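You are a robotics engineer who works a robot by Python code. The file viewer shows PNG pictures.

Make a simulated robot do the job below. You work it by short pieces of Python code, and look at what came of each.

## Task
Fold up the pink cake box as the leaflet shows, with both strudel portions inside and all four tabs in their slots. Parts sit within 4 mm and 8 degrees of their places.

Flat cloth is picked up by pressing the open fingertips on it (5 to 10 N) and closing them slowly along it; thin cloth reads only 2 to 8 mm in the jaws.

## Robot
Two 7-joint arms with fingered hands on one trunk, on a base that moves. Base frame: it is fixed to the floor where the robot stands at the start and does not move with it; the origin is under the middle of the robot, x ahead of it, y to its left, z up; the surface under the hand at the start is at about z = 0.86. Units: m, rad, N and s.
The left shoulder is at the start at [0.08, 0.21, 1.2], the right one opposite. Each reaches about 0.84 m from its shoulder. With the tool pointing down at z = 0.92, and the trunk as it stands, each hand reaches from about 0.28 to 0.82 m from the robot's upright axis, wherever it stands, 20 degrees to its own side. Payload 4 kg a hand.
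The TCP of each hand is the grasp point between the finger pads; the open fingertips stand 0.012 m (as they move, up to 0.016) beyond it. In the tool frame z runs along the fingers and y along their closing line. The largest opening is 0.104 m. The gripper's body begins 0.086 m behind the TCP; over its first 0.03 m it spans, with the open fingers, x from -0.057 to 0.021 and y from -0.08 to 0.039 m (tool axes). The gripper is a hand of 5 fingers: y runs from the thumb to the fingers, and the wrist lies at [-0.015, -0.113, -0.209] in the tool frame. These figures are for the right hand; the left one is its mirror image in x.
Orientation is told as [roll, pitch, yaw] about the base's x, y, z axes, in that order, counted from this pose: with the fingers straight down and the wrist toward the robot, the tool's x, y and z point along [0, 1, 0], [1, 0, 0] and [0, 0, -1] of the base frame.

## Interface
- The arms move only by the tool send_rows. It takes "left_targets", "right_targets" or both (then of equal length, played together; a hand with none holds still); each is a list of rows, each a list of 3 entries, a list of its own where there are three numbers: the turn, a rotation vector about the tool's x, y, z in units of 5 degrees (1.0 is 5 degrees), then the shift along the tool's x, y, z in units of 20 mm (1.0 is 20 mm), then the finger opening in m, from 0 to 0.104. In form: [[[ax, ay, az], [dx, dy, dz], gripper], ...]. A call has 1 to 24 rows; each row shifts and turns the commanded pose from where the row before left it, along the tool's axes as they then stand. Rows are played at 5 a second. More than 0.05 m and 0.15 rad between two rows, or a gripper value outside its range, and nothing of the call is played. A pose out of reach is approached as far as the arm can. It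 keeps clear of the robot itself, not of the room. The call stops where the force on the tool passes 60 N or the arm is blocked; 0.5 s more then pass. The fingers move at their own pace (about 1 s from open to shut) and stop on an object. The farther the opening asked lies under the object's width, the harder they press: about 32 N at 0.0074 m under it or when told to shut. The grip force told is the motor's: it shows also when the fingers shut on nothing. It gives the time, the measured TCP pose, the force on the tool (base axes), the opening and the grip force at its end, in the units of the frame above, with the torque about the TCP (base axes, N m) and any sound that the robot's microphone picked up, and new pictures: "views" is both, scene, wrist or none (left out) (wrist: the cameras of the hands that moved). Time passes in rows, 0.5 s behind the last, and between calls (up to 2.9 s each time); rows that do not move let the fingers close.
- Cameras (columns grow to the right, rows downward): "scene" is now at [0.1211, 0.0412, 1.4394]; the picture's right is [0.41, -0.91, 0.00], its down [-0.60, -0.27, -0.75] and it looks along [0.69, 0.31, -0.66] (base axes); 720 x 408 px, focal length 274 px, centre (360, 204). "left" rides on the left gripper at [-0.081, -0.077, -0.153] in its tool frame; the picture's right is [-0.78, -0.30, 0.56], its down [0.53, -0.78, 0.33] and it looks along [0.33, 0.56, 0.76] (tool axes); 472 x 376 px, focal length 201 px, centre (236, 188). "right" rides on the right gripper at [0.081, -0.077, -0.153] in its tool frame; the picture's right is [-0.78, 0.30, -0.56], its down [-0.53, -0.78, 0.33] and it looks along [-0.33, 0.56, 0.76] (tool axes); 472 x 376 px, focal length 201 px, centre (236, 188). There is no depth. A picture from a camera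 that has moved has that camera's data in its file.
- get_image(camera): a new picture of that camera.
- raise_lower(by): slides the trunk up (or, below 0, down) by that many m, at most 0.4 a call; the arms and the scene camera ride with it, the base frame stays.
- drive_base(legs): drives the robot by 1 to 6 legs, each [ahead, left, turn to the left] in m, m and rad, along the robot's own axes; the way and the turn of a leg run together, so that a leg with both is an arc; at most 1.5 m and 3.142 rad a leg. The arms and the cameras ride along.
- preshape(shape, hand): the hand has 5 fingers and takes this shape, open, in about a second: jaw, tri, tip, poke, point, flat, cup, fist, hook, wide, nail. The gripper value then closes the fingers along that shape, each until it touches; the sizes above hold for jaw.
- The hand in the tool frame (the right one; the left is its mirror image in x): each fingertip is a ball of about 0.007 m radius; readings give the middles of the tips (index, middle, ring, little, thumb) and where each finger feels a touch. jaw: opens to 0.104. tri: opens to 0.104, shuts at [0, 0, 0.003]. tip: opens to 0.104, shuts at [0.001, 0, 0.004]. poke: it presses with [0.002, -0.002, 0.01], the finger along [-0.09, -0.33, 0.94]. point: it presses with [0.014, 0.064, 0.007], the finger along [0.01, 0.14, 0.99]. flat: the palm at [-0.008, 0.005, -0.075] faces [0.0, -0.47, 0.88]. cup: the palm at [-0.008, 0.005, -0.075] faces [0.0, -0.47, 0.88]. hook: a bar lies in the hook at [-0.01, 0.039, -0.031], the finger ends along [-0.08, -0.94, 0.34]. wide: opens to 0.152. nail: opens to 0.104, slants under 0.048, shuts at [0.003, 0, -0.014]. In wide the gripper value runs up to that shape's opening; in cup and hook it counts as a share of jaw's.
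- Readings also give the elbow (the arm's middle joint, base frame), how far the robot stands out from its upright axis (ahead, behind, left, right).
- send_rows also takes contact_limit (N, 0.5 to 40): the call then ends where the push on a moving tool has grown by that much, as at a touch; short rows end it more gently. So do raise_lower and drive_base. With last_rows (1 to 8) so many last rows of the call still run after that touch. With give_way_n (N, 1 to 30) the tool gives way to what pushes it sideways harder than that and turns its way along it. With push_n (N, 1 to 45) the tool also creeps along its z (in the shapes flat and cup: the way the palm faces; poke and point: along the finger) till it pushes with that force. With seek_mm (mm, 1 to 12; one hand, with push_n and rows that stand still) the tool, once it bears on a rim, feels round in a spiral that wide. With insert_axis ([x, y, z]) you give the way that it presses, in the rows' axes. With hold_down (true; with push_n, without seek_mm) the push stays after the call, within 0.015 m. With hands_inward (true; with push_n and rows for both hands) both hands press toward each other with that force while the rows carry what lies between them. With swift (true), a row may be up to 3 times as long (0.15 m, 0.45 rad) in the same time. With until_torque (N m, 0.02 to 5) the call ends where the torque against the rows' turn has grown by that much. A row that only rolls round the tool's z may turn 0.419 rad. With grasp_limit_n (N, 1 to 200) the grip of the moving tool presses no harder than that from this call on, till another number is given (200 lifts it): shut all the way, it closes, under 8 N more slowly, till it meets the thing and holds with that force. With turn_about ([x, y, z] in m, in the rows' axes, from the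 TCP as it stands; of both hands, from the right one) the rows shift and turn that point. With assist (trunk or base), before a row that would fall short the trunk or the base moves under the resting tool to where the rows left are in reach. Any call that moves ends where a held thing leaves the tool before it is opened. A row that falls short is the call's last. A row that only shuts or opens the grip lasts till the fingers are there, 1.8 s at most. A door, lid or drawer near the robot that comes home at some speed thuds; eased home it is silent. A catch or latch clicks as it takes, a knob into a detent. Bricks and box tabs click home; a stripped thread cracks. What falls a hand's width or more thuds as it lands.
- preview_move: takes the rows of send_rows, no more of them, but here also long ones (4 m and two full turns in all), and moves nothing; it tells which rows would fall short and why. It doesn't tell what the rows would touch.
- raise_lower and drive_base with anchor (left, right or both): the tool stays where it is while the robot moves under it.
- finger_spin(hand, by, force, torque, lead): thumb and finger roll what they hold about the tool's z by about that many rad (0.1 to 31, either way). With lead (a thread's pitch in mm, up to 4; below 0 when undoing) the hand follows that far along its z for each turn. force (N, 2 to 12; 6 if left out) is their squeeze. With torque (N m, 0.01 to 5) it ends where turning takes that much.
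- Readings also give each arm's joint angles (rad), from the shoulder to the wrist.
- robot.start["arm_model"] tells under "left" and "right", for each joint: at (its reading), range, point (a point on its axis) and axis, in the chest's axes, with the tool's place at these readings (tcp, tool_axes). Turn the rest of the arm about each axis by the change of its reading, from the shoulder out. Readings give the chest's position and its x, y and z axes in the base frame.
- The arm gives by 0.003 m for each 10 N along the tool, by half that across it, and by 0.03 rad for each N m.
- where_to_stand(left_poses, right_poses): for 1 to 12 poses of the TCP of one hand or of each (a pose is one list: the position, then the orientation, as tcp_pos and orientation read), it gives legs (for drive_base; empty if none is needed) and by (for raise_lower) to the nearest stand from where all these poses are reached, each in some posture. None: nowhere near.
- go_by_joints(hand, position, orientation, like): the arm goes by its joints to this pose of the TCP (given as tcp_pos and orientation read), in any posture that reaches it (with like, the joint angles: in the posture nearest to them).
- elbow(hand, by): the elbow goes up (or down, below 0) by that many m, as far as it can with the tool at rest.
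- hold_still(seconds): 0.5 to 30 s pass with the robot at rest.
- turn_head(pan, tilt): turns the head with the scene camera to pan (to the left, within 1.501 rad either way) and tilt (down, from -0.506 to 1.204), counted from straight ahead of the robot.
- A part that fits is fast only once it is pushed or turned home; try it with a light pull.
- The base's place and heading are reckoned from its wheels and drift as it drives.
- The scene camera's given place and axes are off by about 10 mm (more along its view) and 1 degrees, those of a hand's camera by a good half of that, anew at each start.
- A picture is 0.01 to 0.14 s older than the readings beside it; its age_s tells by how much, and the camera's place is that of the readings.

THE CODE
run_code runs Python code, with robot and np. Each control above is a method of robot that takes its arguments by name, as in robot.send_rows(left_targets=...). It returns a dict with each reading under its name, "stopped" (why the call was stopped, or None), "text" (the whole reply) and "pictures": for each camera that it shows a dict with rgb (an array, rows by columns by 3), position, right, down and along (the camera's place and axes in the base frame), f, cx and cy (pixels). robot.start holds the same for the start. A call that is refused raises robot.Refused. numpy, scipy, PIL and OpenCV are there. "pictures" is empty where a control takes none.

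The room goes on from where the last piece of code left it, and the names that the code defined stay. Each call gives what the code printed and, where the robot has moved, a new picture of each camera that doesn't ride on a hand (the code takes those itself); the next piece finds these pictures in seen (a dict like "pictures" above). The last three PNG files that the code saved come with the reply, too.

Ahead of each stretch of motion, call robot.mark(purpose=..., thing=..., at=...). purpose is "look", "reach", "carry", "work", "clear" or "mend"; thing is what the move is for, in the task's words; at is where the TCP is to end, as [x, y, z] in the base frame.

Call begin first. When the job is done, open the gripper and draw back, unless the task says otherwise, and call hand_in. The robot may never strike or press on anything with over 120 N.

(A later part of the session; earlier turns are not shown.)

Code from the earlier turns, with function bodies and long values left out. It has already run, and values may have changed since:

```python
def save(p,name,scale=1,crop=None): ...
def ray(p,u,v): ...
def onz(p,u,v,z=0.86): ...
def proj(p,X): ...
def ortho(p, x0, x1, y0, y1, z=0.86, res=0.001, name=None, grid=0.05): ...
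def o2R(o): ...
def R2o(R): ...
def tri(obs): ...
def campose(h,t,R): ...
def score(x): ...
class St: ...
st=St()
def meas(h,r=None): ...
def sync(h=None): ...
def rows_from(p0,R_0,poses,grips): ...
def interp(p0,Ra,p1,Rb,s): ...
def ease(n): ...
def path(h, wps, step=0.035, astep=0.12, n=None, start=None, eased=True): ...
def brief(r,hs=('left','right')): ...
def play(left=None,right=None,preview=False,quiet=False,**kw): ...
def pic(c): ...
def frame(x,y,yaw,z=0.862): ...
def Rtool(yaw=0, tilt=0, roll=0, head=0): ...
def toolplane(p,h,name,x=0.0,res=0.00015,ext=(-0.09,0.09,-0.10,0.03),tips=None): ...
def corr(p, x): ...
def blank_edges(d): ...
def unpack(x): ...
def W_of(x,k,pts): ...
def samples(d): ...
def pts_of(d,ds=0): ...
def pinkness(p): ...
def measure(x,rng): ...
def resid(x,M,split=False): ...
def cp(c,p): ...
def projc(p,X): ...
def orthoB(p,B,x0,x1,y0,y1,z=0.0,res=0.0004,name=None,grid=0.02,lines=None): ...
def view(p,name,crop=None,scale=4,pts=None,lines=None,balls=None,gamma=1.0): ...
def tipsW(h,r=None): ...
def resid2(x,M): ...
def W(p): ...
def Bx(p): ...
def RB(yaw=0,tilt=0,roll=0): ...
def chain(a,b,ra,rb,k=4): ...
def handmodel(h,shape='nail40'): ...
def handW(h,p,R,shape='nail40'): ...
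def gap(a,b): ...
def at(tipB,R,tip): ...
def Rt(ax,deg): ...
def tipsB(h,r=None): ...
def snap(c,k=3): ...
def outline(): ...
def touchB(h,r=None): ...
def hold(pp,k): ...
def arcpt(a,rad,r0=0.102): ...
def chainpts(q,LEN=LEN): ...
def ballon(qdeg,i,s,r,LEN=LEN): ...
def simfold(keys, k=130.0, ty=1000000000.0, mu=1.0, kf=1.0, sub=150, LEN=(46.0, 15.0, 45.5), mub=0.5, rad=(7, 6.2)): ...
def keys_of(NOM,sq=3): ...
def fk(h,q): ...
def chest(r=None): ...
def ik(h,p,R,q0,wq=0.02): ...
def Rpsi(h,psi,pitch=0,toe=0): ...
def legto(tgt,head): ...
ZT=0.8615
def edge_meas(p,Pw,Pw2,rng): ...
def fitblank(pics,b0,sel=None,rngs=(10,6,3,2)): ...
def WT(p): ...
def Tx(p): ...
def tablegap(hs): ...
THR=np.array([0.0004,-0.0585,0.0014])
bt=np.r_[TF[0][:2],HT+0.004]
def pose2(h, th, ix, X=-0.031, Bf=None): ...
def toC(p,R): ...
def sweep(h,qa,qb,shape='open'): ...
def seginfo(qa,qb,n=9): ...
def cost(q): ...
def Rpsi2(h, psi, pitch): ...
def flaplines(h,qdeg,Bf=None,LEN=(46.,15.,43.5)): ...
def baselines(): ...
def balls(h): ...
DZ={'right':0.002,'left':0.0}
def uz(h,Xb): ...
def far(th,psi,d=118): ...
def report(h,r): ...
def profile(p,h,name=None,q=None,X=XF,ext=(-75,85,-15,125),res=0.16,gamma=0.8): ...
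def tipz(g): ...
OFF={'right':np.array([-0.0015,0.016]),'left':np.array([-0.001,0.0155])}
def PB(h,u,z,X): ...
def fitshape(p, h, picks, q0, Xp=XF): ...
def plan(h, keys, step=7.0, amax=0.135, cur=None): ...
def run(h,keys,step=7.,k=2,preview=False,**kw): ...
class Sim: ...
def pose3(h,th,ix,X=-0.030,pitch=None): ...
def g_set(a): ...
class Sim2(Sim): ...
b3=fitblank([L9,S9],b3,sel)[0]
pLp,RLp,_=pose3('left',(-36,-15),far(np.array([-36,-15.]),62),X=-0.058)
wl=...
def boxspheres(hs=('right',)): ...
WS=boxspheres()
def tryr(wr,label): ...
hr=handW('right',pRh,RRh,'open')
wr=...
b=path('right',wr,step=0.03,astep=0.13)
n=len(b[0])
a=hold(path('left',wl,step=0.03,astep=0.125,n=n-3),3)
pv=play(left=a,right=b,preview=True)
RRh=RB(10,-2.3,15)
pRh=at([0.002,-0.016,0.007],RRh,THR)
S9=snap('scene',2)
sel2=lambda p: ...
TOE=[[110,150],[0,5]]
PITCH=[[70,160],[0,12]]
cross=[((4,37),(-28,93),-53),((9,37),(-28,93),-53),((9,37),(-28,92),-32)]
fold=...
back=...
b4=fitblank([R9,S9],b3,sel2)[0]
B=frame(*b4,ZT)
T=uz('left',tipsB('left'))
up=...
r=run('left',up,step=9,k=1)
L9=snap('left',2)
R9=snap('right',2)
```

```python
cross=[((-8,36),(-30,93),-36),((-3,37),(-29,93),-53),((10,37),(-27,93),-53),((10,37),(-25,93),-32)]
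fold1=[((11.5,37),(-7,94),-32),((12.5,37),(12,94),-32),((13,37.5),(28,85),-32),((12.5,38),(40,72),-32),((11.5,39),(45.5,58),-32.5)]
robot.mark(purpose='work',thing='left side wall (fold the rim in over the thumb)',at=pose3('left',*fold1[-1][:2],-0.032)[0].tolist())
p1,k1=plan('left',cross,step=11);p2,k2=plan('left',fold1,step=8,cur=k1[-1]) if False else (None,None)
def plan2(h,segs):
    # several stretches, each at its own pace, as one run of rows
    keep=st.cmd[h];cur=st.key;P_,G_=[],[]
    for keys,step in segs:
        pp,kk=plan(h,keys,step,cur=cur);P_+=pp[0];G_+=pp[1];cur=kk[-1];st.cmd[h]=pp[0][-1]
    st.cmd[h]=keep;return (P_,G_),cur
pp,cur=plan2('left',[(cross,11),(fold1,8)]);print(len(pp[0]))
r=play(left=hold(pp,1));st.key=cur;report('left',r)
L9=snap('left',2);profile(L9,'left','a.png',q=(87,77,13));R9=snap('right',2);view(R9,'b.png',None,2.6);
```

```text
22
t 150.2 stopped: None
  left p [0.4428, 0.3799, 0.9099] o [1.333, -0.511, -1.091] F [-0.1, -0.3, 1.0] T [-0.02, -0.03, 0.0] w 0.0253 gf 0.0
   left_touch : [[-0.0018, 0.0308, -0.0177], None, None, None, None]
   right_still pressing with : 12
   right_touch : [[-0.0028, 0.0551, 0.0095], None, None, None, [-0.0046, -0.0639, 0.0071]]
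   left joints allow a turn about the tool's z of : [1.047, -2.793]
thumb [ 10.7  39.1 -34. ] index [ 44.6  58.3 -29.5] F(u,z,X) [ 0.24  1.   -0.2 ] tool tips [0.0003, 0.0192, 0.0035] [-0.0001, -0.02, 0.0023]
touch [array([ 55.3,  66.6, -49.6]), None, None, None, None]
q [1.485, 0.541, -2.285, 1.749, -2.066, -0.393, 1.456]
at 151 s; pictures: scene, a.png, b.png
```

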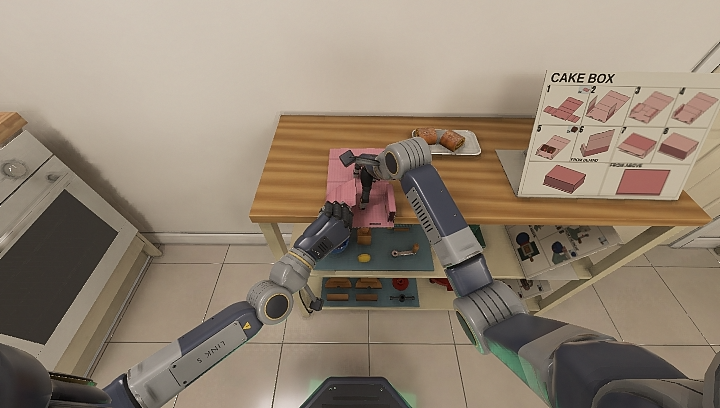

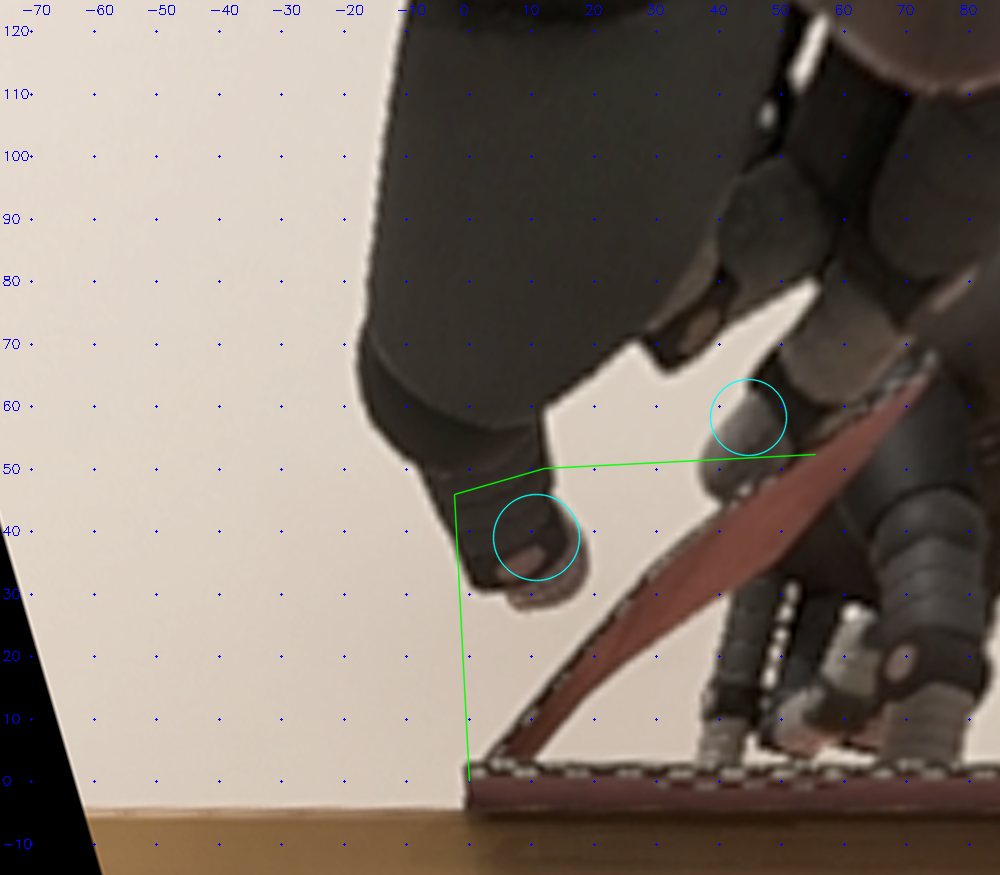

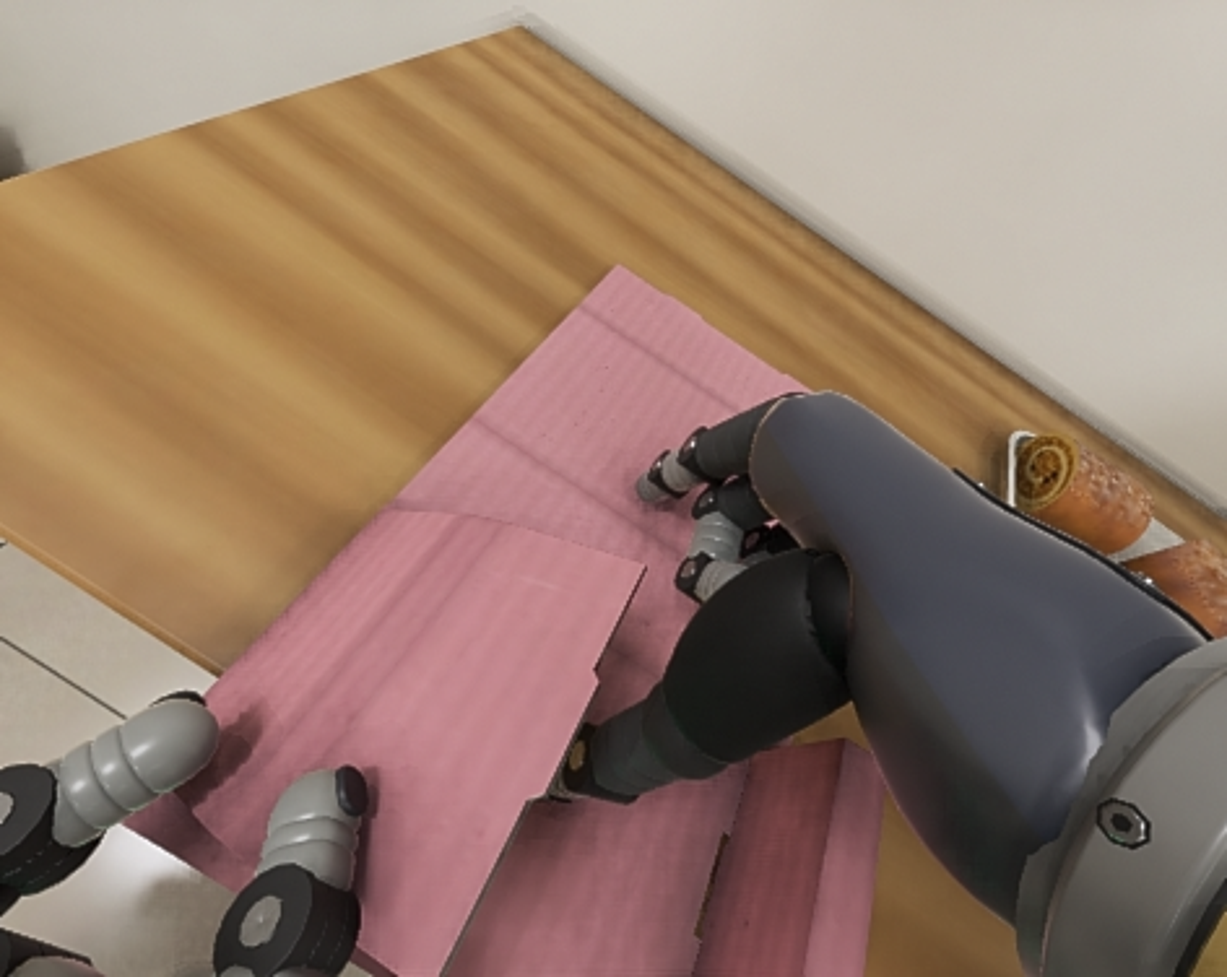

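```python
k8=[((4,37),(32,80),-32),((-3,37),(12,95),-34),((-2,37),(-4,95),-44),((4,37),(-8,95),-59)]
robot.mark(purpose='mend',thing='left side wall (thumb has to go inside)',at=pose3('left',*k8[-1][:2],-0.059)[0].tolist())
r=run('left',k8,step=12,k=0)
L9=snap('left',2);R9=snap('right',2);S9=snap('scene',2)
sel3=lambda p:(p[:,0]>0.05)|((p[:,0]<-0.05)&(p[:,1]>-0.05)&(p[:,1]<0.04))
for p_ in (R9,S9): print(fitblank([p_],b4,sel3))
print(b4)
profile(L9,'left','a.png',q=(100,0,0));view(R9,'b.png',None,2.6,lines=baselines()+flaplines('left',(100,0,0)),balls=balls('left'));
```

```text
t 153.9 stopped: None
  left p [0.4044, 0.3973, 0.9284] o [-1.586, -1.363, 1.949] F [0.1, 0.0, 0.3] T [0.03, -0.01, -0.01] w 0.0434 gf 0.1
   right_still pressing with : 12
   right_touch : [[-0.0035, 0.0552, 0.0089], None, None, None, [-0.0057, -0.064, 0.0077]]
   left joints allow a turn about the tool's z of : [1.92, -0.873]
rows 12
thumb [  3.2  39.2 -61. ] index [ -9.   96.4 -59.5] F(u,z,X) [0.04 0.3  0.09] tool tips [0.0006, 0.0292, 0.0042] [0.0004, -0.0293, 0.0027]
q [1.267, 0.281, -2.283, 1.34, -2.107, -1.466, 2.436]
(array([0.4953, 0.3409, 0.3803]), 32, 0.28)
(array([0.4971, 0.3406, 0.3858]), 40, 0.15)
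[0.496  0.3404 0.3831]
at 155 s; pictures: scene, a.png, b.png
```

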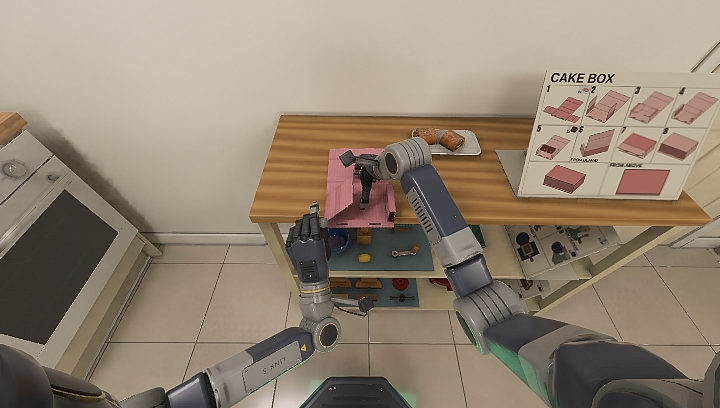

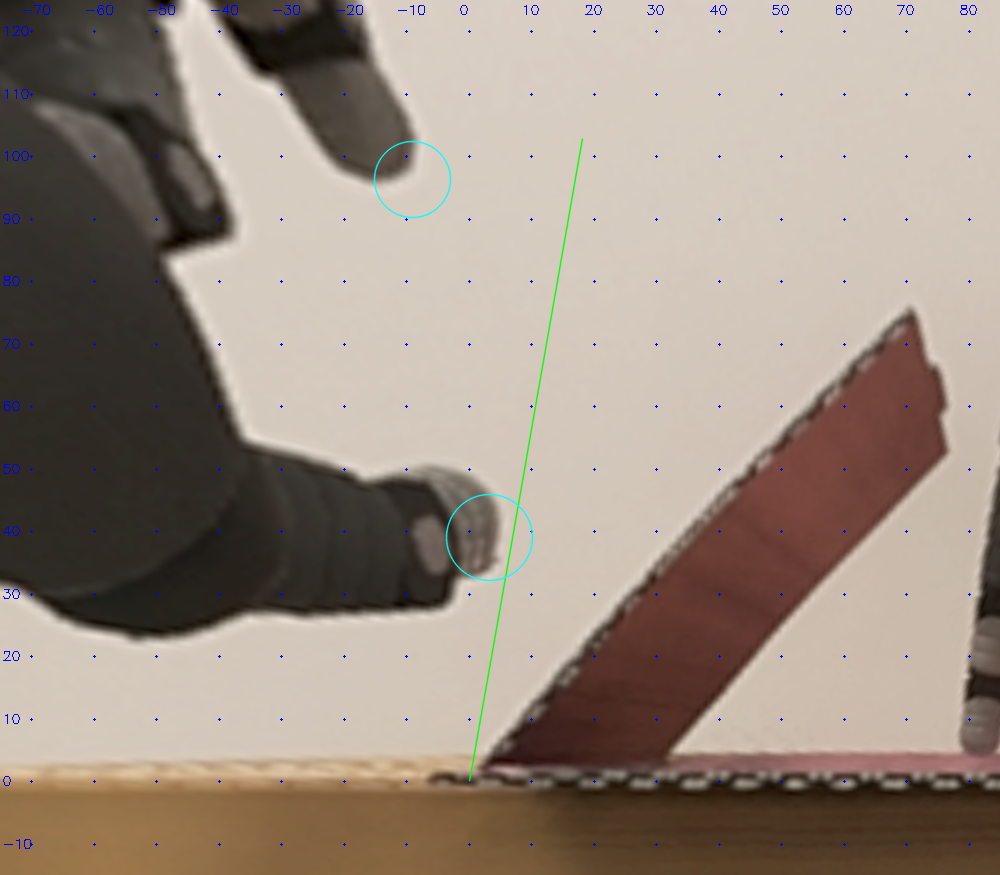

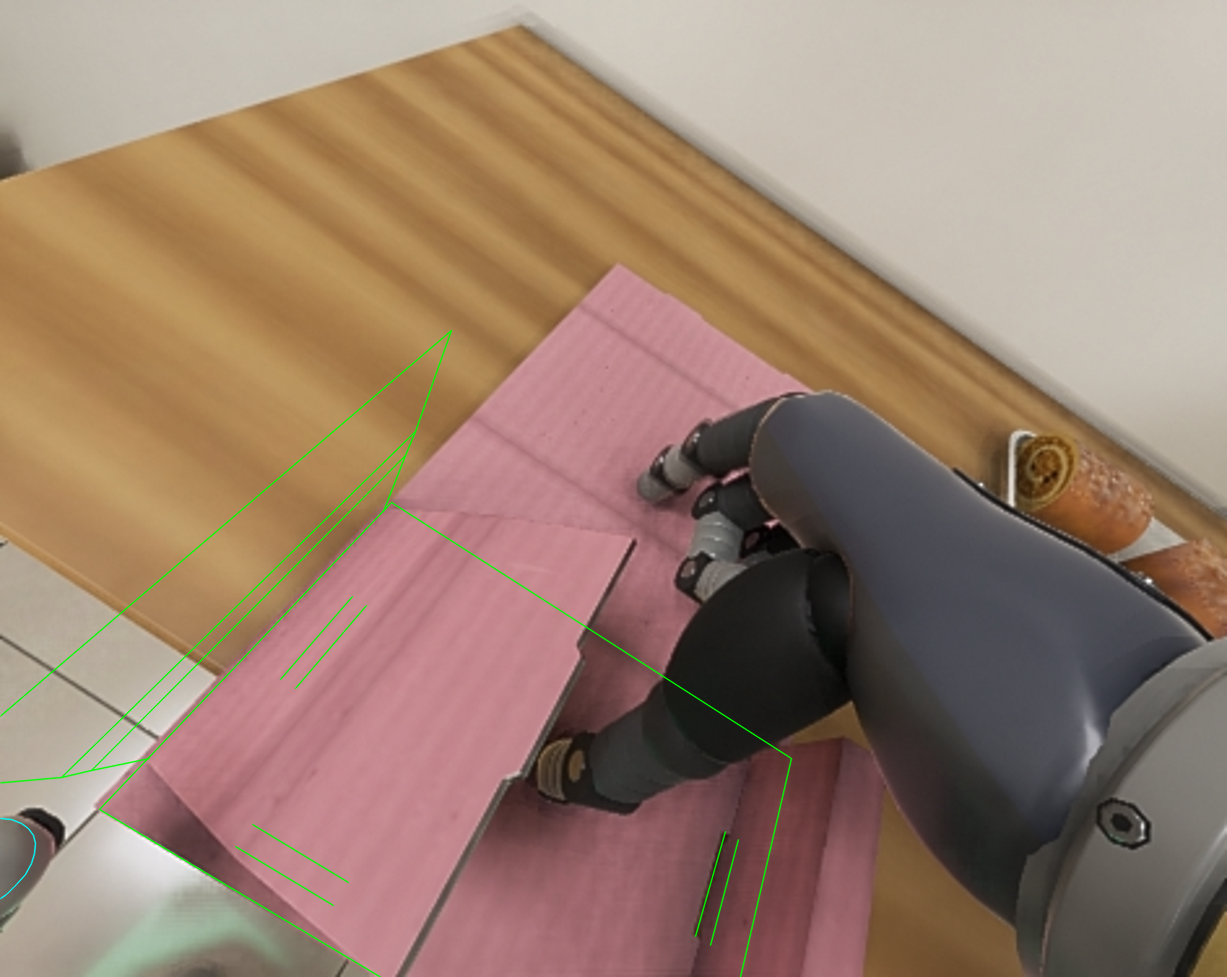

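```python
k9=[((38,24),(46,72),-58),((38,24),(46,72),-32),((29,30),(33,82),-32),((20,35),(14,90),-32),((12,37),(-13,93),-32)]
pv=run('left',k9+[((12,37),(12,94),-32),((12.5,38),(40,72),-32),((10,40),(44,30),-32),((7,39),(30,17.5),-32)],step=16,preview=True)
if 'every row' in pv['text']:
    robot.mark(purpose='mend',thing='left side wall (back to upright, thumb inside)',at=pose3('left',*k9[-1][:2],-0.032)[0].tolist())
    pp,cur=plan2('left',[(k9[:1],16),(k9[1:],8)]);pp=(pp[0][:5]+[pp[0][4]]*0+pp[0][5:],pp[1]);print(len(pp[0]))
    r=play(left=hold(pp,3));st.key=cur;report('left',r)
    L9=snap('left',2);profile(L9,'left','a.png',q=(90,0,0));R9=snap('right',2);view(R9,'b.png',None,2.6,balls=balls('left'))
```

```text
every row is in reach
left fingertips at the last pose, as now bent (base frame): [[0.454, 0.371, 0.869], [0.404, 0.359, 0.903], [0.403, 0.349, 0.918], [0.403, 0.339, 0.928], [0.433, 0.408, 0.909]]
16
t 161.0 stopped: None
  left p [0.4314, 0.4048, 0.9263] o [-1.567, -1.15, 1.944] F [-0.5, -1.5, -0.2] T [-0.04, 0.02, -0.01] w 0.0462 gf 0.0
   left_mean force : [0.31, -0.84, -0.13]
   left_touch : [None, None, None, None, [0.0061, -0.0281, 0.0032]]
   right_mean force : [-0.02, 0.22, 12.25]
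   right_still pressing with : 12
   right_touch : [[-0.0045, 0.0544, 0.0093], None, None, None, [-0.0059, -0.0643, 0.0069]]
   left joints allow a turn about the tool's z of : [2.618, -0.698]
thumb [ 13.4  35.8 -33.2] index [-12.1  93.7 -32.4] F(u,z,X) [ 0.89 -0.13 -0.03] tool tips [0.0003, 0.0307, 0.0033] [0.0007, -0.0326, 0.0028]
touch [None, None, None, None, array([  6.6,  37.7, -32.7])]
q [1.175, 0.077, -1.958, 1.255, -2.222, -1.377, 2.653]
at 162 s; pictures: scene, a.png, b.png
```

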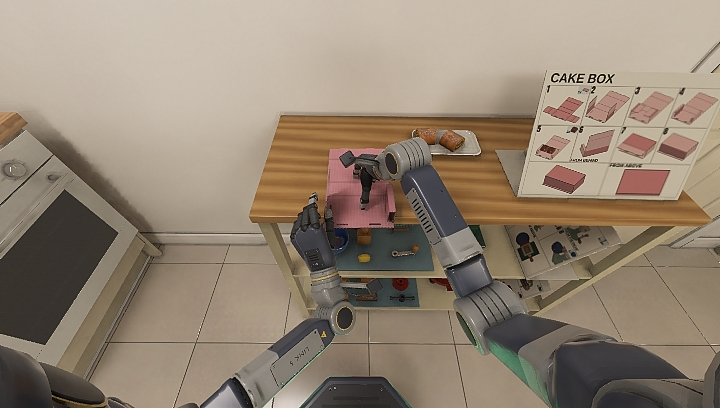

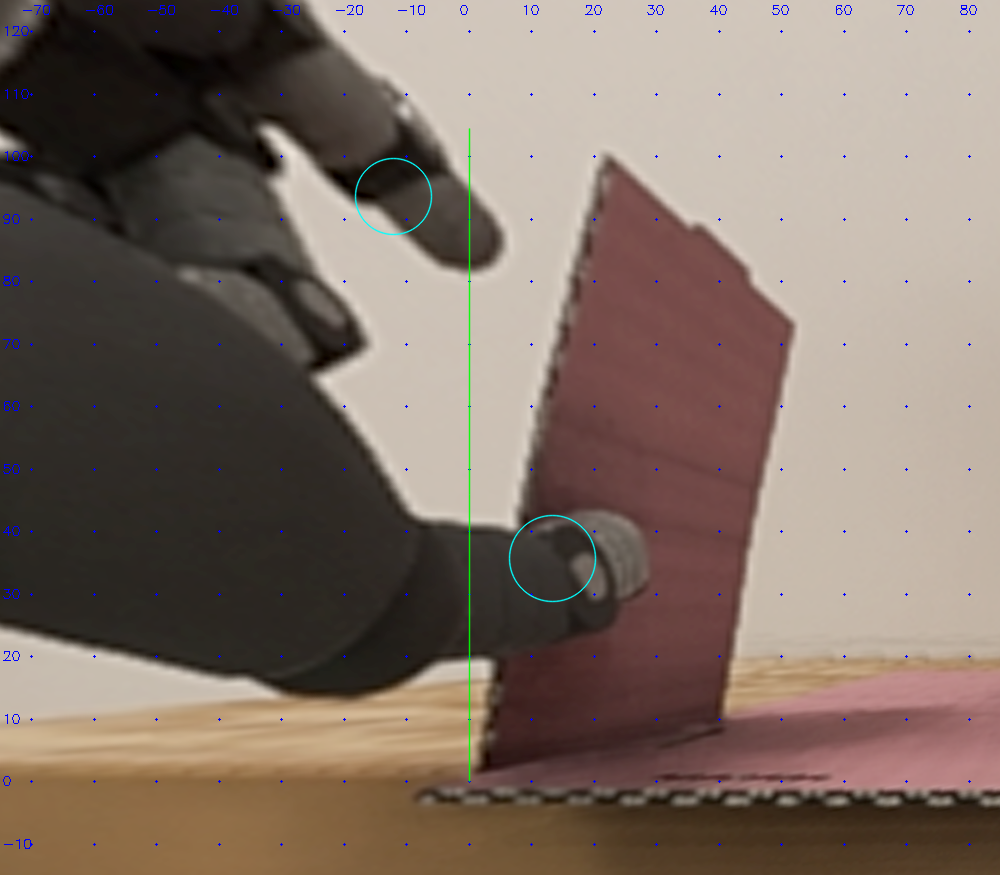

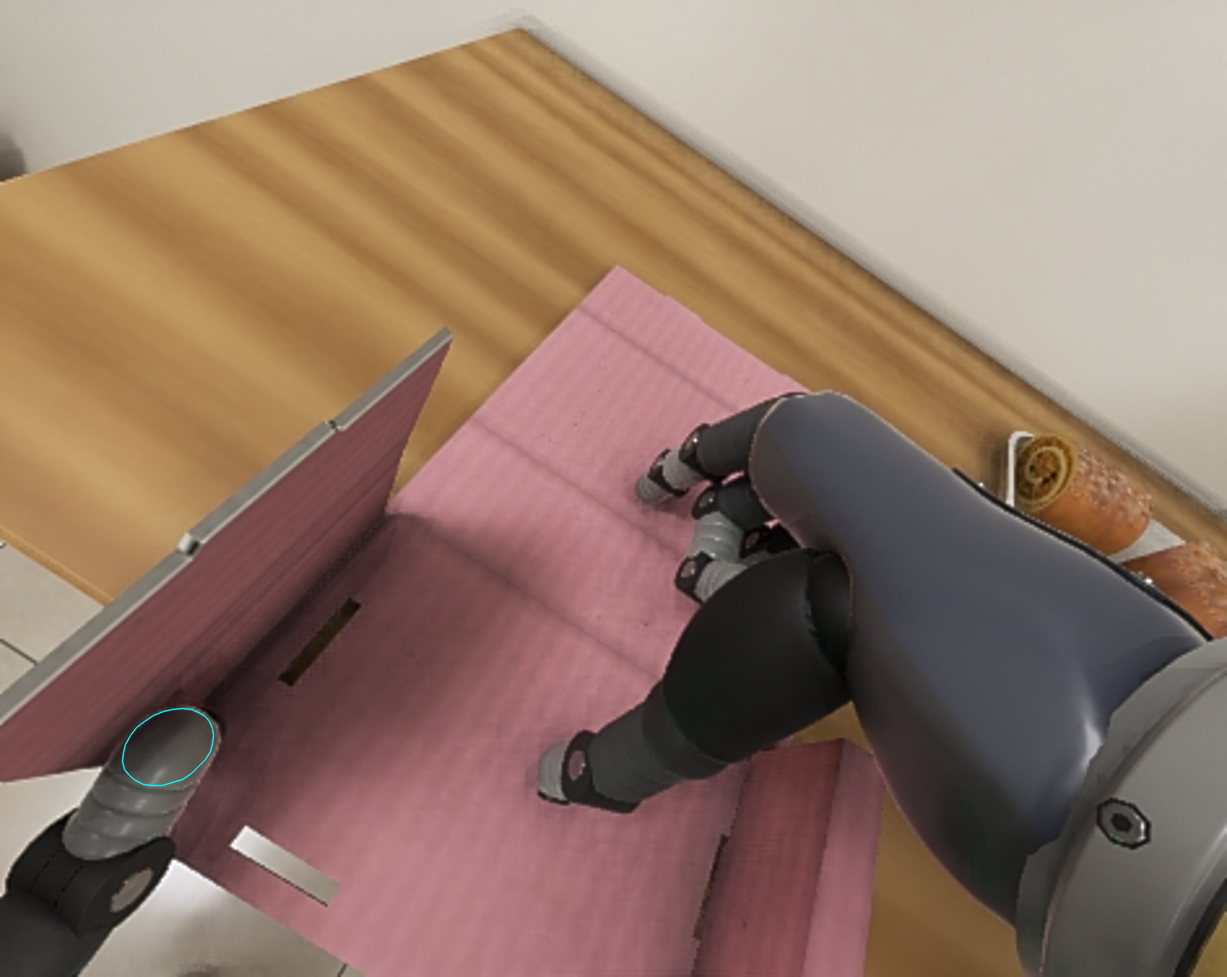

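```python
import inspect
print(st.key, TOE, PITCH)
print(st.r['text'])
ps=snap('scene',3); pl=snap('left',3); pr=snap('right',3)
view(pl,'l.png',None,2); view(ps,'s.png',None,2); view(pr,'r.png',None,2)
```

```text
[ 12.  37. -13.  93. -32.] [[110, 150], [0, 5]] [[70, 160], [0, 12]]
clock: 161.0
left_tcp_pos: [0.4314, 0.4048, 0.9263]
left_orientation: [-1.567, -1.15, 1.944]
left_wrist_force: [-0.5, -1.5, -0.2]
left_mean force: [0.31, -0.84, -0.13]
left_torque: [-0.04, 0.02, -0.01]
left_width: 0.0462
left_gripper_force: 0.0
left_shape: tip
left_fingertips: [[0.0003, 0.0307, 0.0033], [0.0081, -0.0042, -0.0471], [0.0253, -0.0084, -0.0552], [0.0359, -0.0077, -0.0615], [0.0007, -0.0326, 0.0028]]
left_touch: [-, -, -, -, [0.0061, -0.0281, 0.0032]]
left_joint angles: [1.175, 0.077, -1.958, 1.255, -2.222, -1.377, 2.653]
left_elbow: [-0.0208, 0.4111, 0.901]
right_tcp_pos: [0.5549, 0.3639, 0.8717]
right_orientation: [0.259, -0.013, 0.543]
right_wrist_force: [0.4, 0.2, 11.9]
right_mean force: [-0.02, 0.22, 12.25]
right_still pressing with: 12
right_torque: [-0.14, 0.14, 0.04]
right_width: 0.0868
right_gripper_force: 0.0
right_shape: tip
right_fingertips: [[-0.0005, 0.0519, 0.0039], [-0.0088, -0.0041, -0.047], [-0.0248, -0.0069, -0.0564], [-0.0355, -0.0081, -0.0615], [0.0012, -0.0581, 0.0009]]
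right_touch: [[-0.0045, 0.0544, 0.0093], -, -, -, [-0.0059, -0.0643, 0.0069]]
right_joint angles: [-0.007, 0.648, -0.438, 1.33, 0.305, -1.216, 0.368]
right_elbow: [0.3094, 0.0421, 0.9491]
left joints allow a turn about the tool's z of: [2.618, -0.698]
trunk travel left (down, up): [-0.573, 0.267]
robot x, y, heading: [0.0028, 0.1531, 0.369]
stands out: [0.653, 0.27, 0.318, 0.28]
chest position: [-0.0002, 0.1535, 1.1985]
chest axes: [[0.9345, 0.356, -0.0008], [-0.356, 0.9345, 0.0001], [0.0008, 0.0002, 1.0]]
head pan, tilt: [0.002, 0.902]
at 165 s; pictures: l.png, s.png, r.png
```

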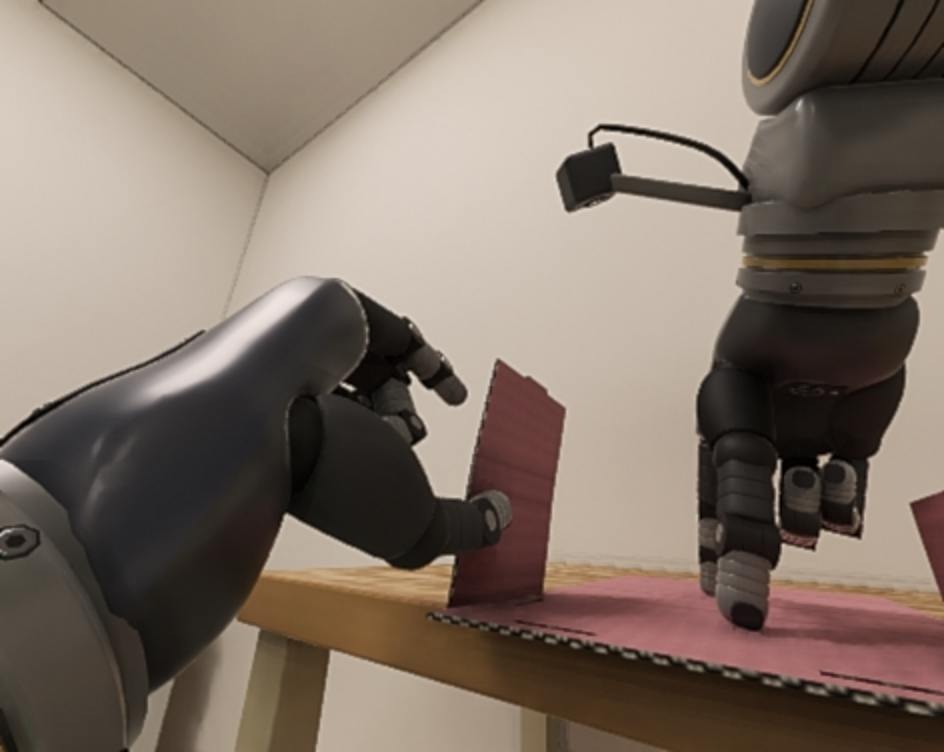

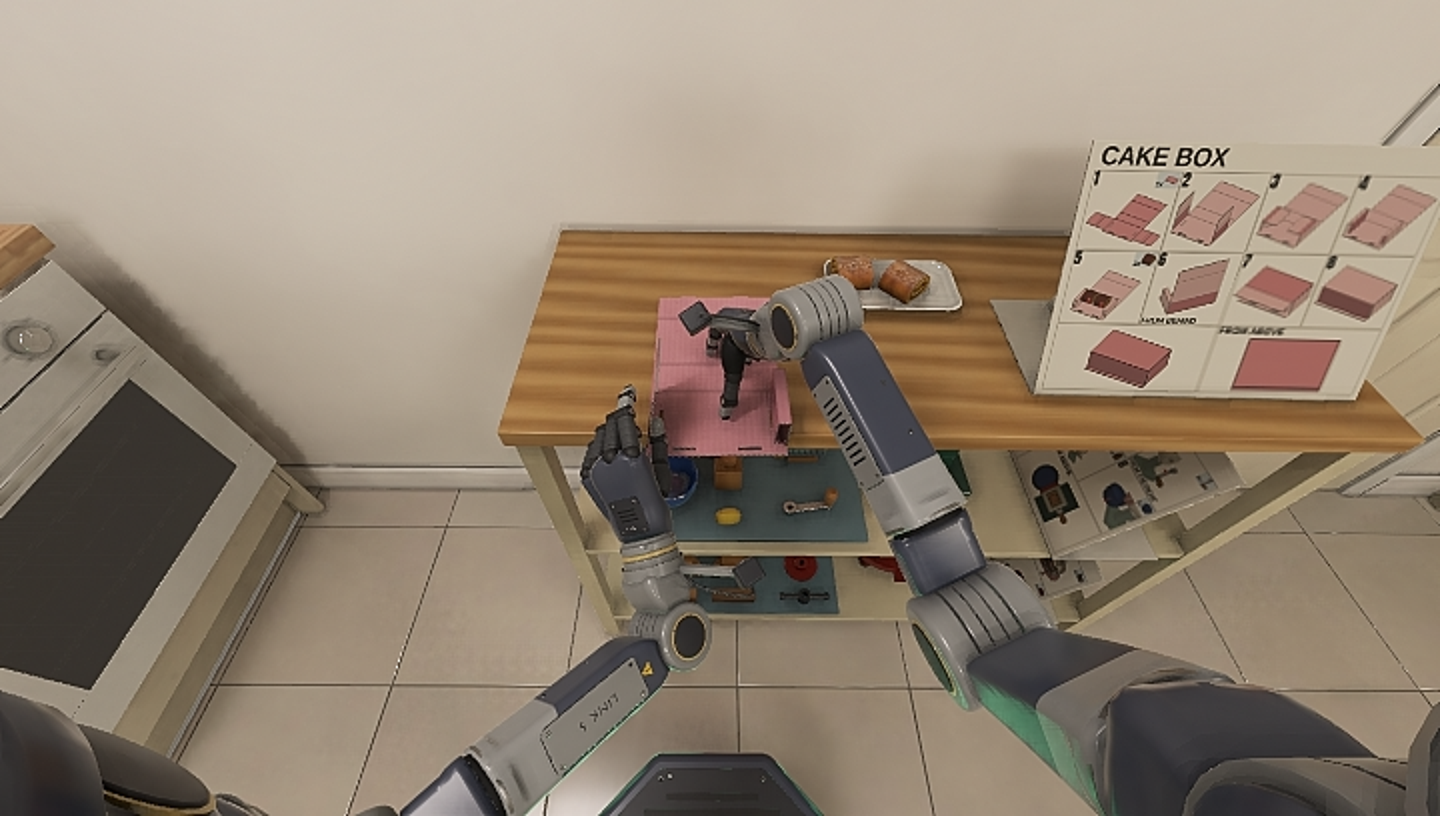

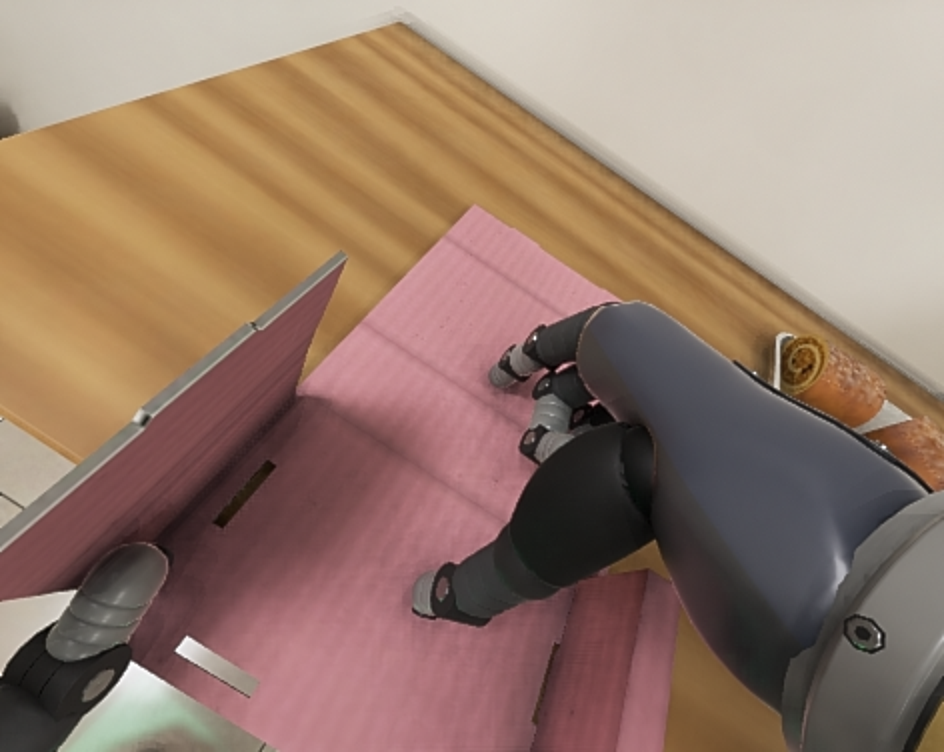

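```python
keys=[((10.5,37),(-7,94),-32),((11.5,37),(12,94),-32),((12.5,37.5),(28,85),-32),((12.5,38),(40,72),-32),((11.5,39),(45.5,58),-32)]
p_,_,_=pose3('left',(7,39),(30,17.5),X=-0.032)
robot.mark(purpose='work',thing='left rim and inner wall of the cake box',at=p_.tolist())
r=run('left',keys,step=7,k=2)
pl=snap('left',3);pr=snap('right',3)
profile(pl,'left','pf.png');view(pr,'r.png',None,2)
```

```text
t 168.1 stopped: None
  left p [0.4448, 0.3787, 0.9106] o [1.332, -0.511, -1.091] F [-1.2, -1.9, 0.9] T [-0.01, 0.0, -0.02] w 0.0209 gf 0.1
   left_mean force : [-1.14, -2.16, 0.68]
   left_touch : [[-0.005, 0.0061, 0.0014], None, None, None, [0.0008, -0.0048, -0.0034]]
   right_mean force : [0.79, -0.31, 11.7]
   right_still pressing with : 12
   right_touch : [[-0.0041, 0.0552, 0.0091], None, None, None, [-0.0023, -0.0632, 0.0078]]
   left joints allow a turn about the tool's z of : [1.047, -2.793]
rows 13
thumb [ 26.1  42.9 -35.4] index [ 37.4  53.1 -31.9] F(u,z,X) [ 1.58  0.68 -1.86] tool tips [-0.0009, 0.0081, 0.0008] [-0.0046, -0.007, -0.0008]
touch [array([ 37.7,  48.6, -32.2]), None, None, None, array([ 25.2,  49.1, -36.8])]
q [1.491, 0.534, -2.283, 1.744, -2.091, -0.389, 1.475]
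at 169 s; pictures: scene, pf.png, r.png
```

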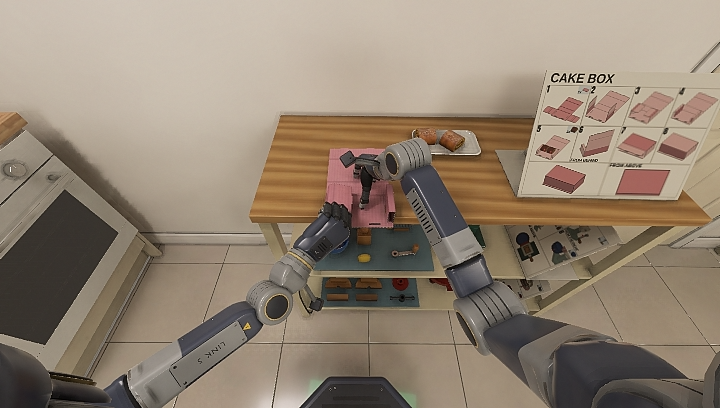

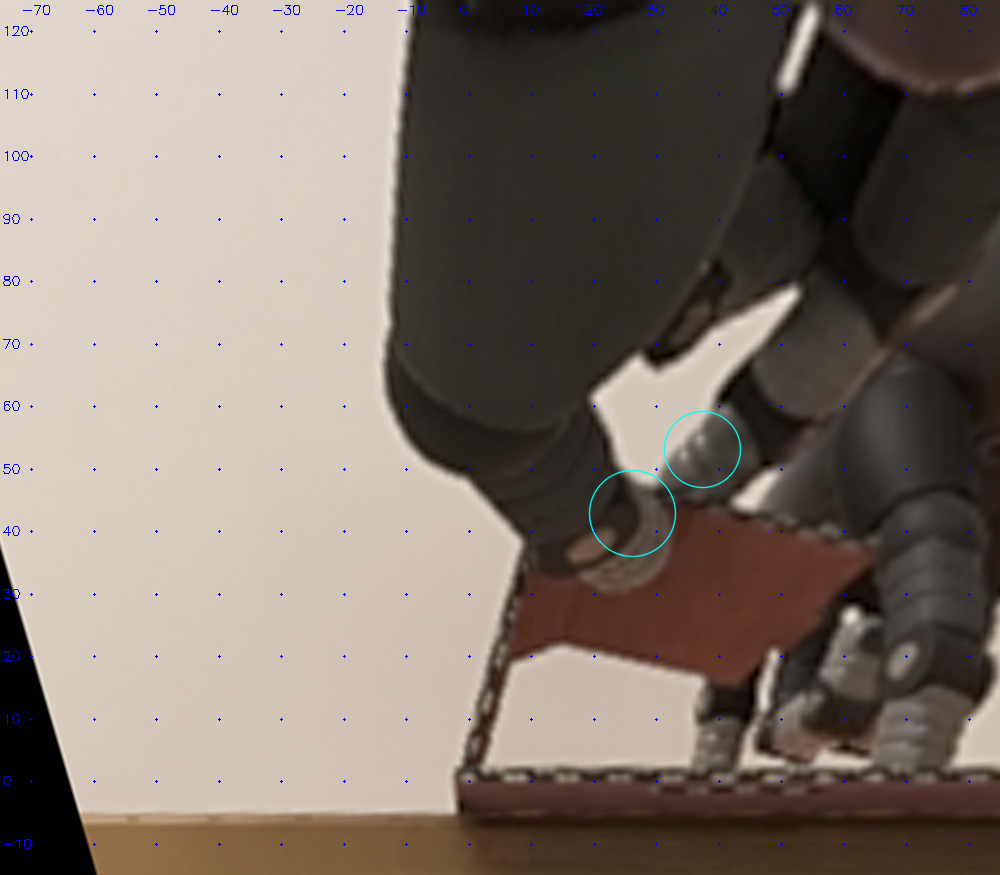

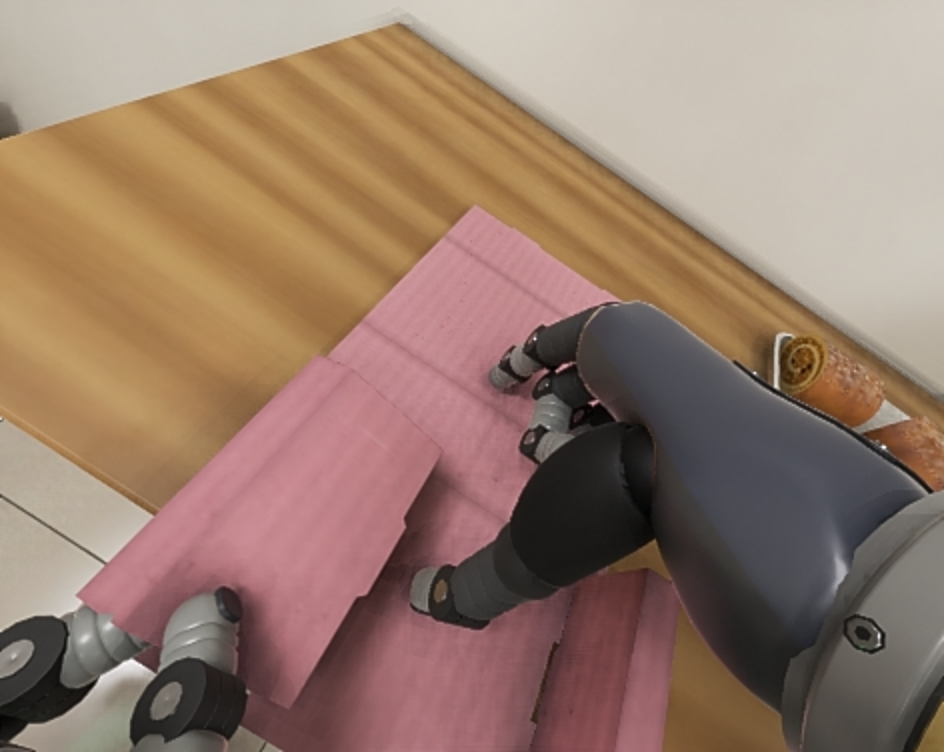

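```python
print(st.grip, st.key)
print(r['text'])
x=robot.get_image(camera='left'); print(x['text'][:1500])
view(pl,'l.png',None,2.5)
```

```text
{'left': 0.023597461834427347, 'right': np.float64(0.104)} [ 11.5  39.   45.5  58.  -32. ]
clock: 168.1
left_tcp_pos: [0.4448, 0.3787, 0.9106]
left_orientation: [1.332, -0.511, -1.091]
left_wrist_force: [-1.2, -1.9, 0.9]
left_mean force: [-1.14, -2.16, 0.68]
left_torque: [-0.01, 0.0, -0.02]
left_width: 0.0209
left_gripper_force: 0.1
left_shape: tip
left_fingertips: [[-0.0009, 0.0081, 0.0008], [0.0087, -0.0046, -0.0509], [0.0237, -0.0068, -0.0589], [0.0365, -0.0081, -0.0653], [-0.0046, -0.007, -0.0008]]
left_touch: [[-0.005, 0.0061, 0.0014], -, -, -, [0.0008, -0.0048, -0.0034]]
left_joint angles: [1.491, 0.534, -2.283, 1.744, -2.091, -0.389, 1.475]
left_elbow: [-0.0607, 0.5324, 0.9437]
right_tcp_pos: [0.5553, 0.3633, 0.8713]
right_orientation: [0.259, -0.018, 0.542]
right_wrist_force: [0.6, -0.8, 12.0]
right_mean force: [0.79, -0.31, 11.7]
right_still pressing with: 12
right_torque: [-0.05, 0.02, 0.06]
right_width: 0.0855
right_gripper_force: 0.1
right_shape: tip
right_fingertips: [[0.0003, 0.0495, 0.0043], [-0.0088, -0.0041, -0.047], [-0.0248, -0.0069, -0.0564], [-0.0355, -0.0081, -0.0615], [0.002, -0.0575, 0.0007]]
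right_touch: [[-0.0041, 0.0552, 0.0091], -, -, -, [-0.0023, -0.0632, 0.0078]]
right_joint angles: [-0.005, 0.646, -0.438, 1.332, 0.305, -1.213, 0.365]
right_elbow: [0.3066, 0.0391, 0.95]
left joints allow a turn about the tool's z of: [1.047, -2.793]
trunk travel left (down, up): [-0.573, 0.267]
robot x, y, heading: [0.0028, 0.153, 0.369]
stands out: [0.653, 0.27, 0.45, 0.28]
chest position: [-0.0005, 0.1535, 1.1983]
chest axes: [[0.9345, 0.356, -0.0006], [-0.356, 0.9345, 0.0], [0.0005, 0.0002, 1.0]]
head pan, tilt: [0.002, 0.902]
taken
at 171 s; pictures: l.png
```

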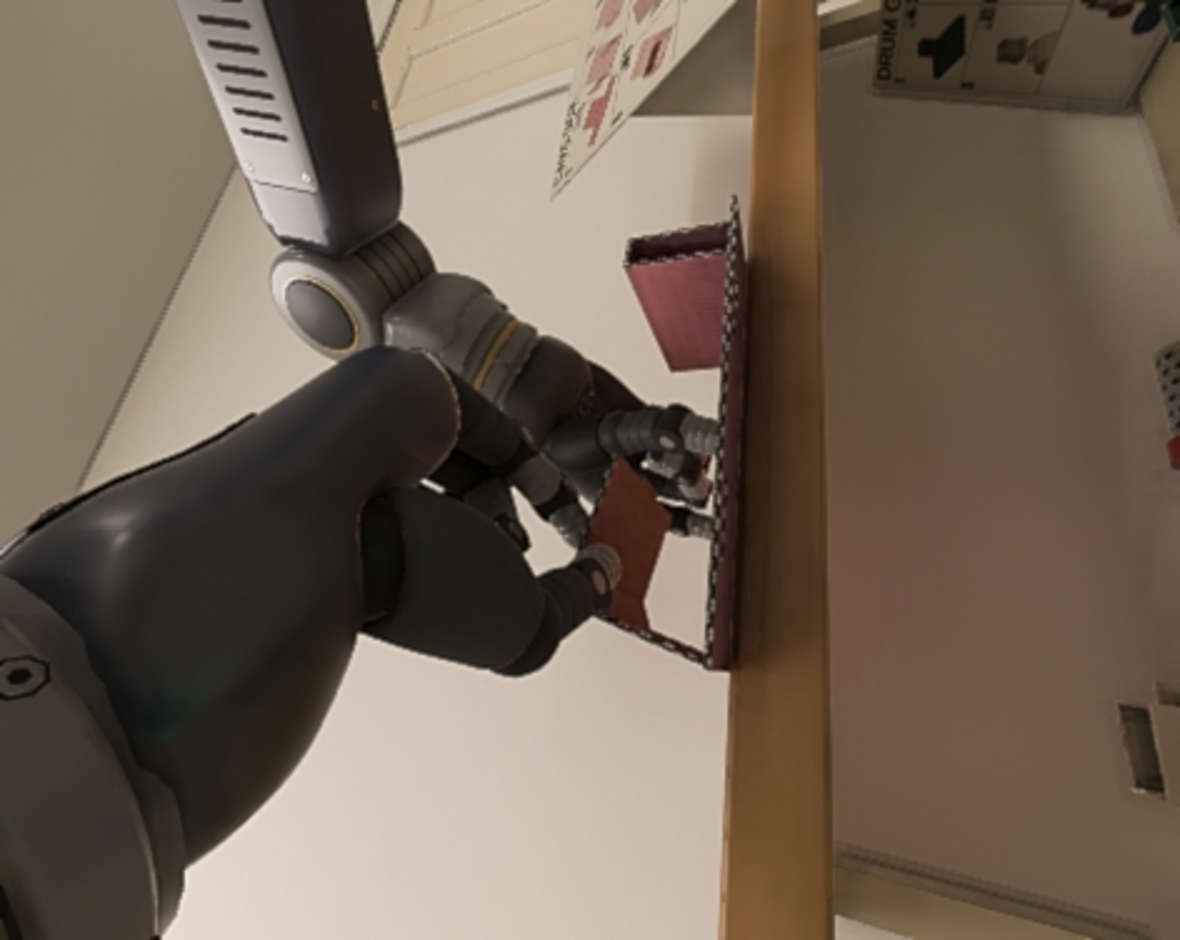

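```python
keys=[((17,35),(39,72),-32),((16.5,37),(34,73),-32),((16.5,38.5),(31,68.7),-32)]
p_,_,_=pose3('left',*keys[-1][:2],X=-0.032)
robot.mark(purpose='mend',thing='left rim and inner wall of the cake box',at=p_.tolist())
pp,kk=plan('left',keys,7)
pp[1][0]=max(pp[1][0],0.028)
for i in range(1,len(pp[1])-2): pp[1][i]=max(pp[1][i],0.028)
pp[1][-2]=pp[1][-1]
print(np.round(pp[1],4),kk.round(1))
r=play(left=hold(pp,2));st.key=kk[-1];report('left',r)
pl=snap('left',3);pr=snap('right',3)
profile(pl,'left','pf.png');view(pr,'r.png',None,2)
```

```text
[0.028 0.028 0.028 0.028 0.028 0.018 0.018] [[ 12.5  38.2  44.3  60.6 -32. ]
 [ 13.6  37.5  43.   63.3 -32. ]
 [ 14.6  36.7  41.8  65.9 -32. ]
 [ 15.7  36.   40.6  68.6 -32. ]
 [ 16.7  35.2  39.4  71.2 -32. ]
 [ 16.6  36.7  34.8  72.8 -32. ]
 [ 16.5  38.5  31.   68.7 -32. ]]
t 173.0 stopped: None
  left p [0.4394, 0.3834, 0.914] o [1.436, -1.13, -1.161] F [0.4, -0.4, -0.3] T [-0.01, 0.03, 0.0] w 0.0162 gf 1.3
   left_mean force : [0.14, -0.77, 0.21]
   right_mean force : [1.53, -0.09, 11.71]
   right_still pressing with : 12
   right_touch : [[-0.0041, 0.054, 0.0096], None, None, None, [-0.0029, -0.0633, 0.0078]]
   left joints allow a turn about the tool's z of : [1.92, -1.571]
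thumb [ 21.   44.4 -35. ] index [ 30.2  66.4 -33.9] F(u,z,X) [ 0.77  0.21 -0.16] tool tips [-0.0003, 0.0146, 0.0024] [-0.0015, -0.0093, 0.0017]
q [1.246, 0.485, -2.253, 1.429, -2.224, -1.073, 2.096]
at 174 s; pictures: scene, pf.png, r.png
```

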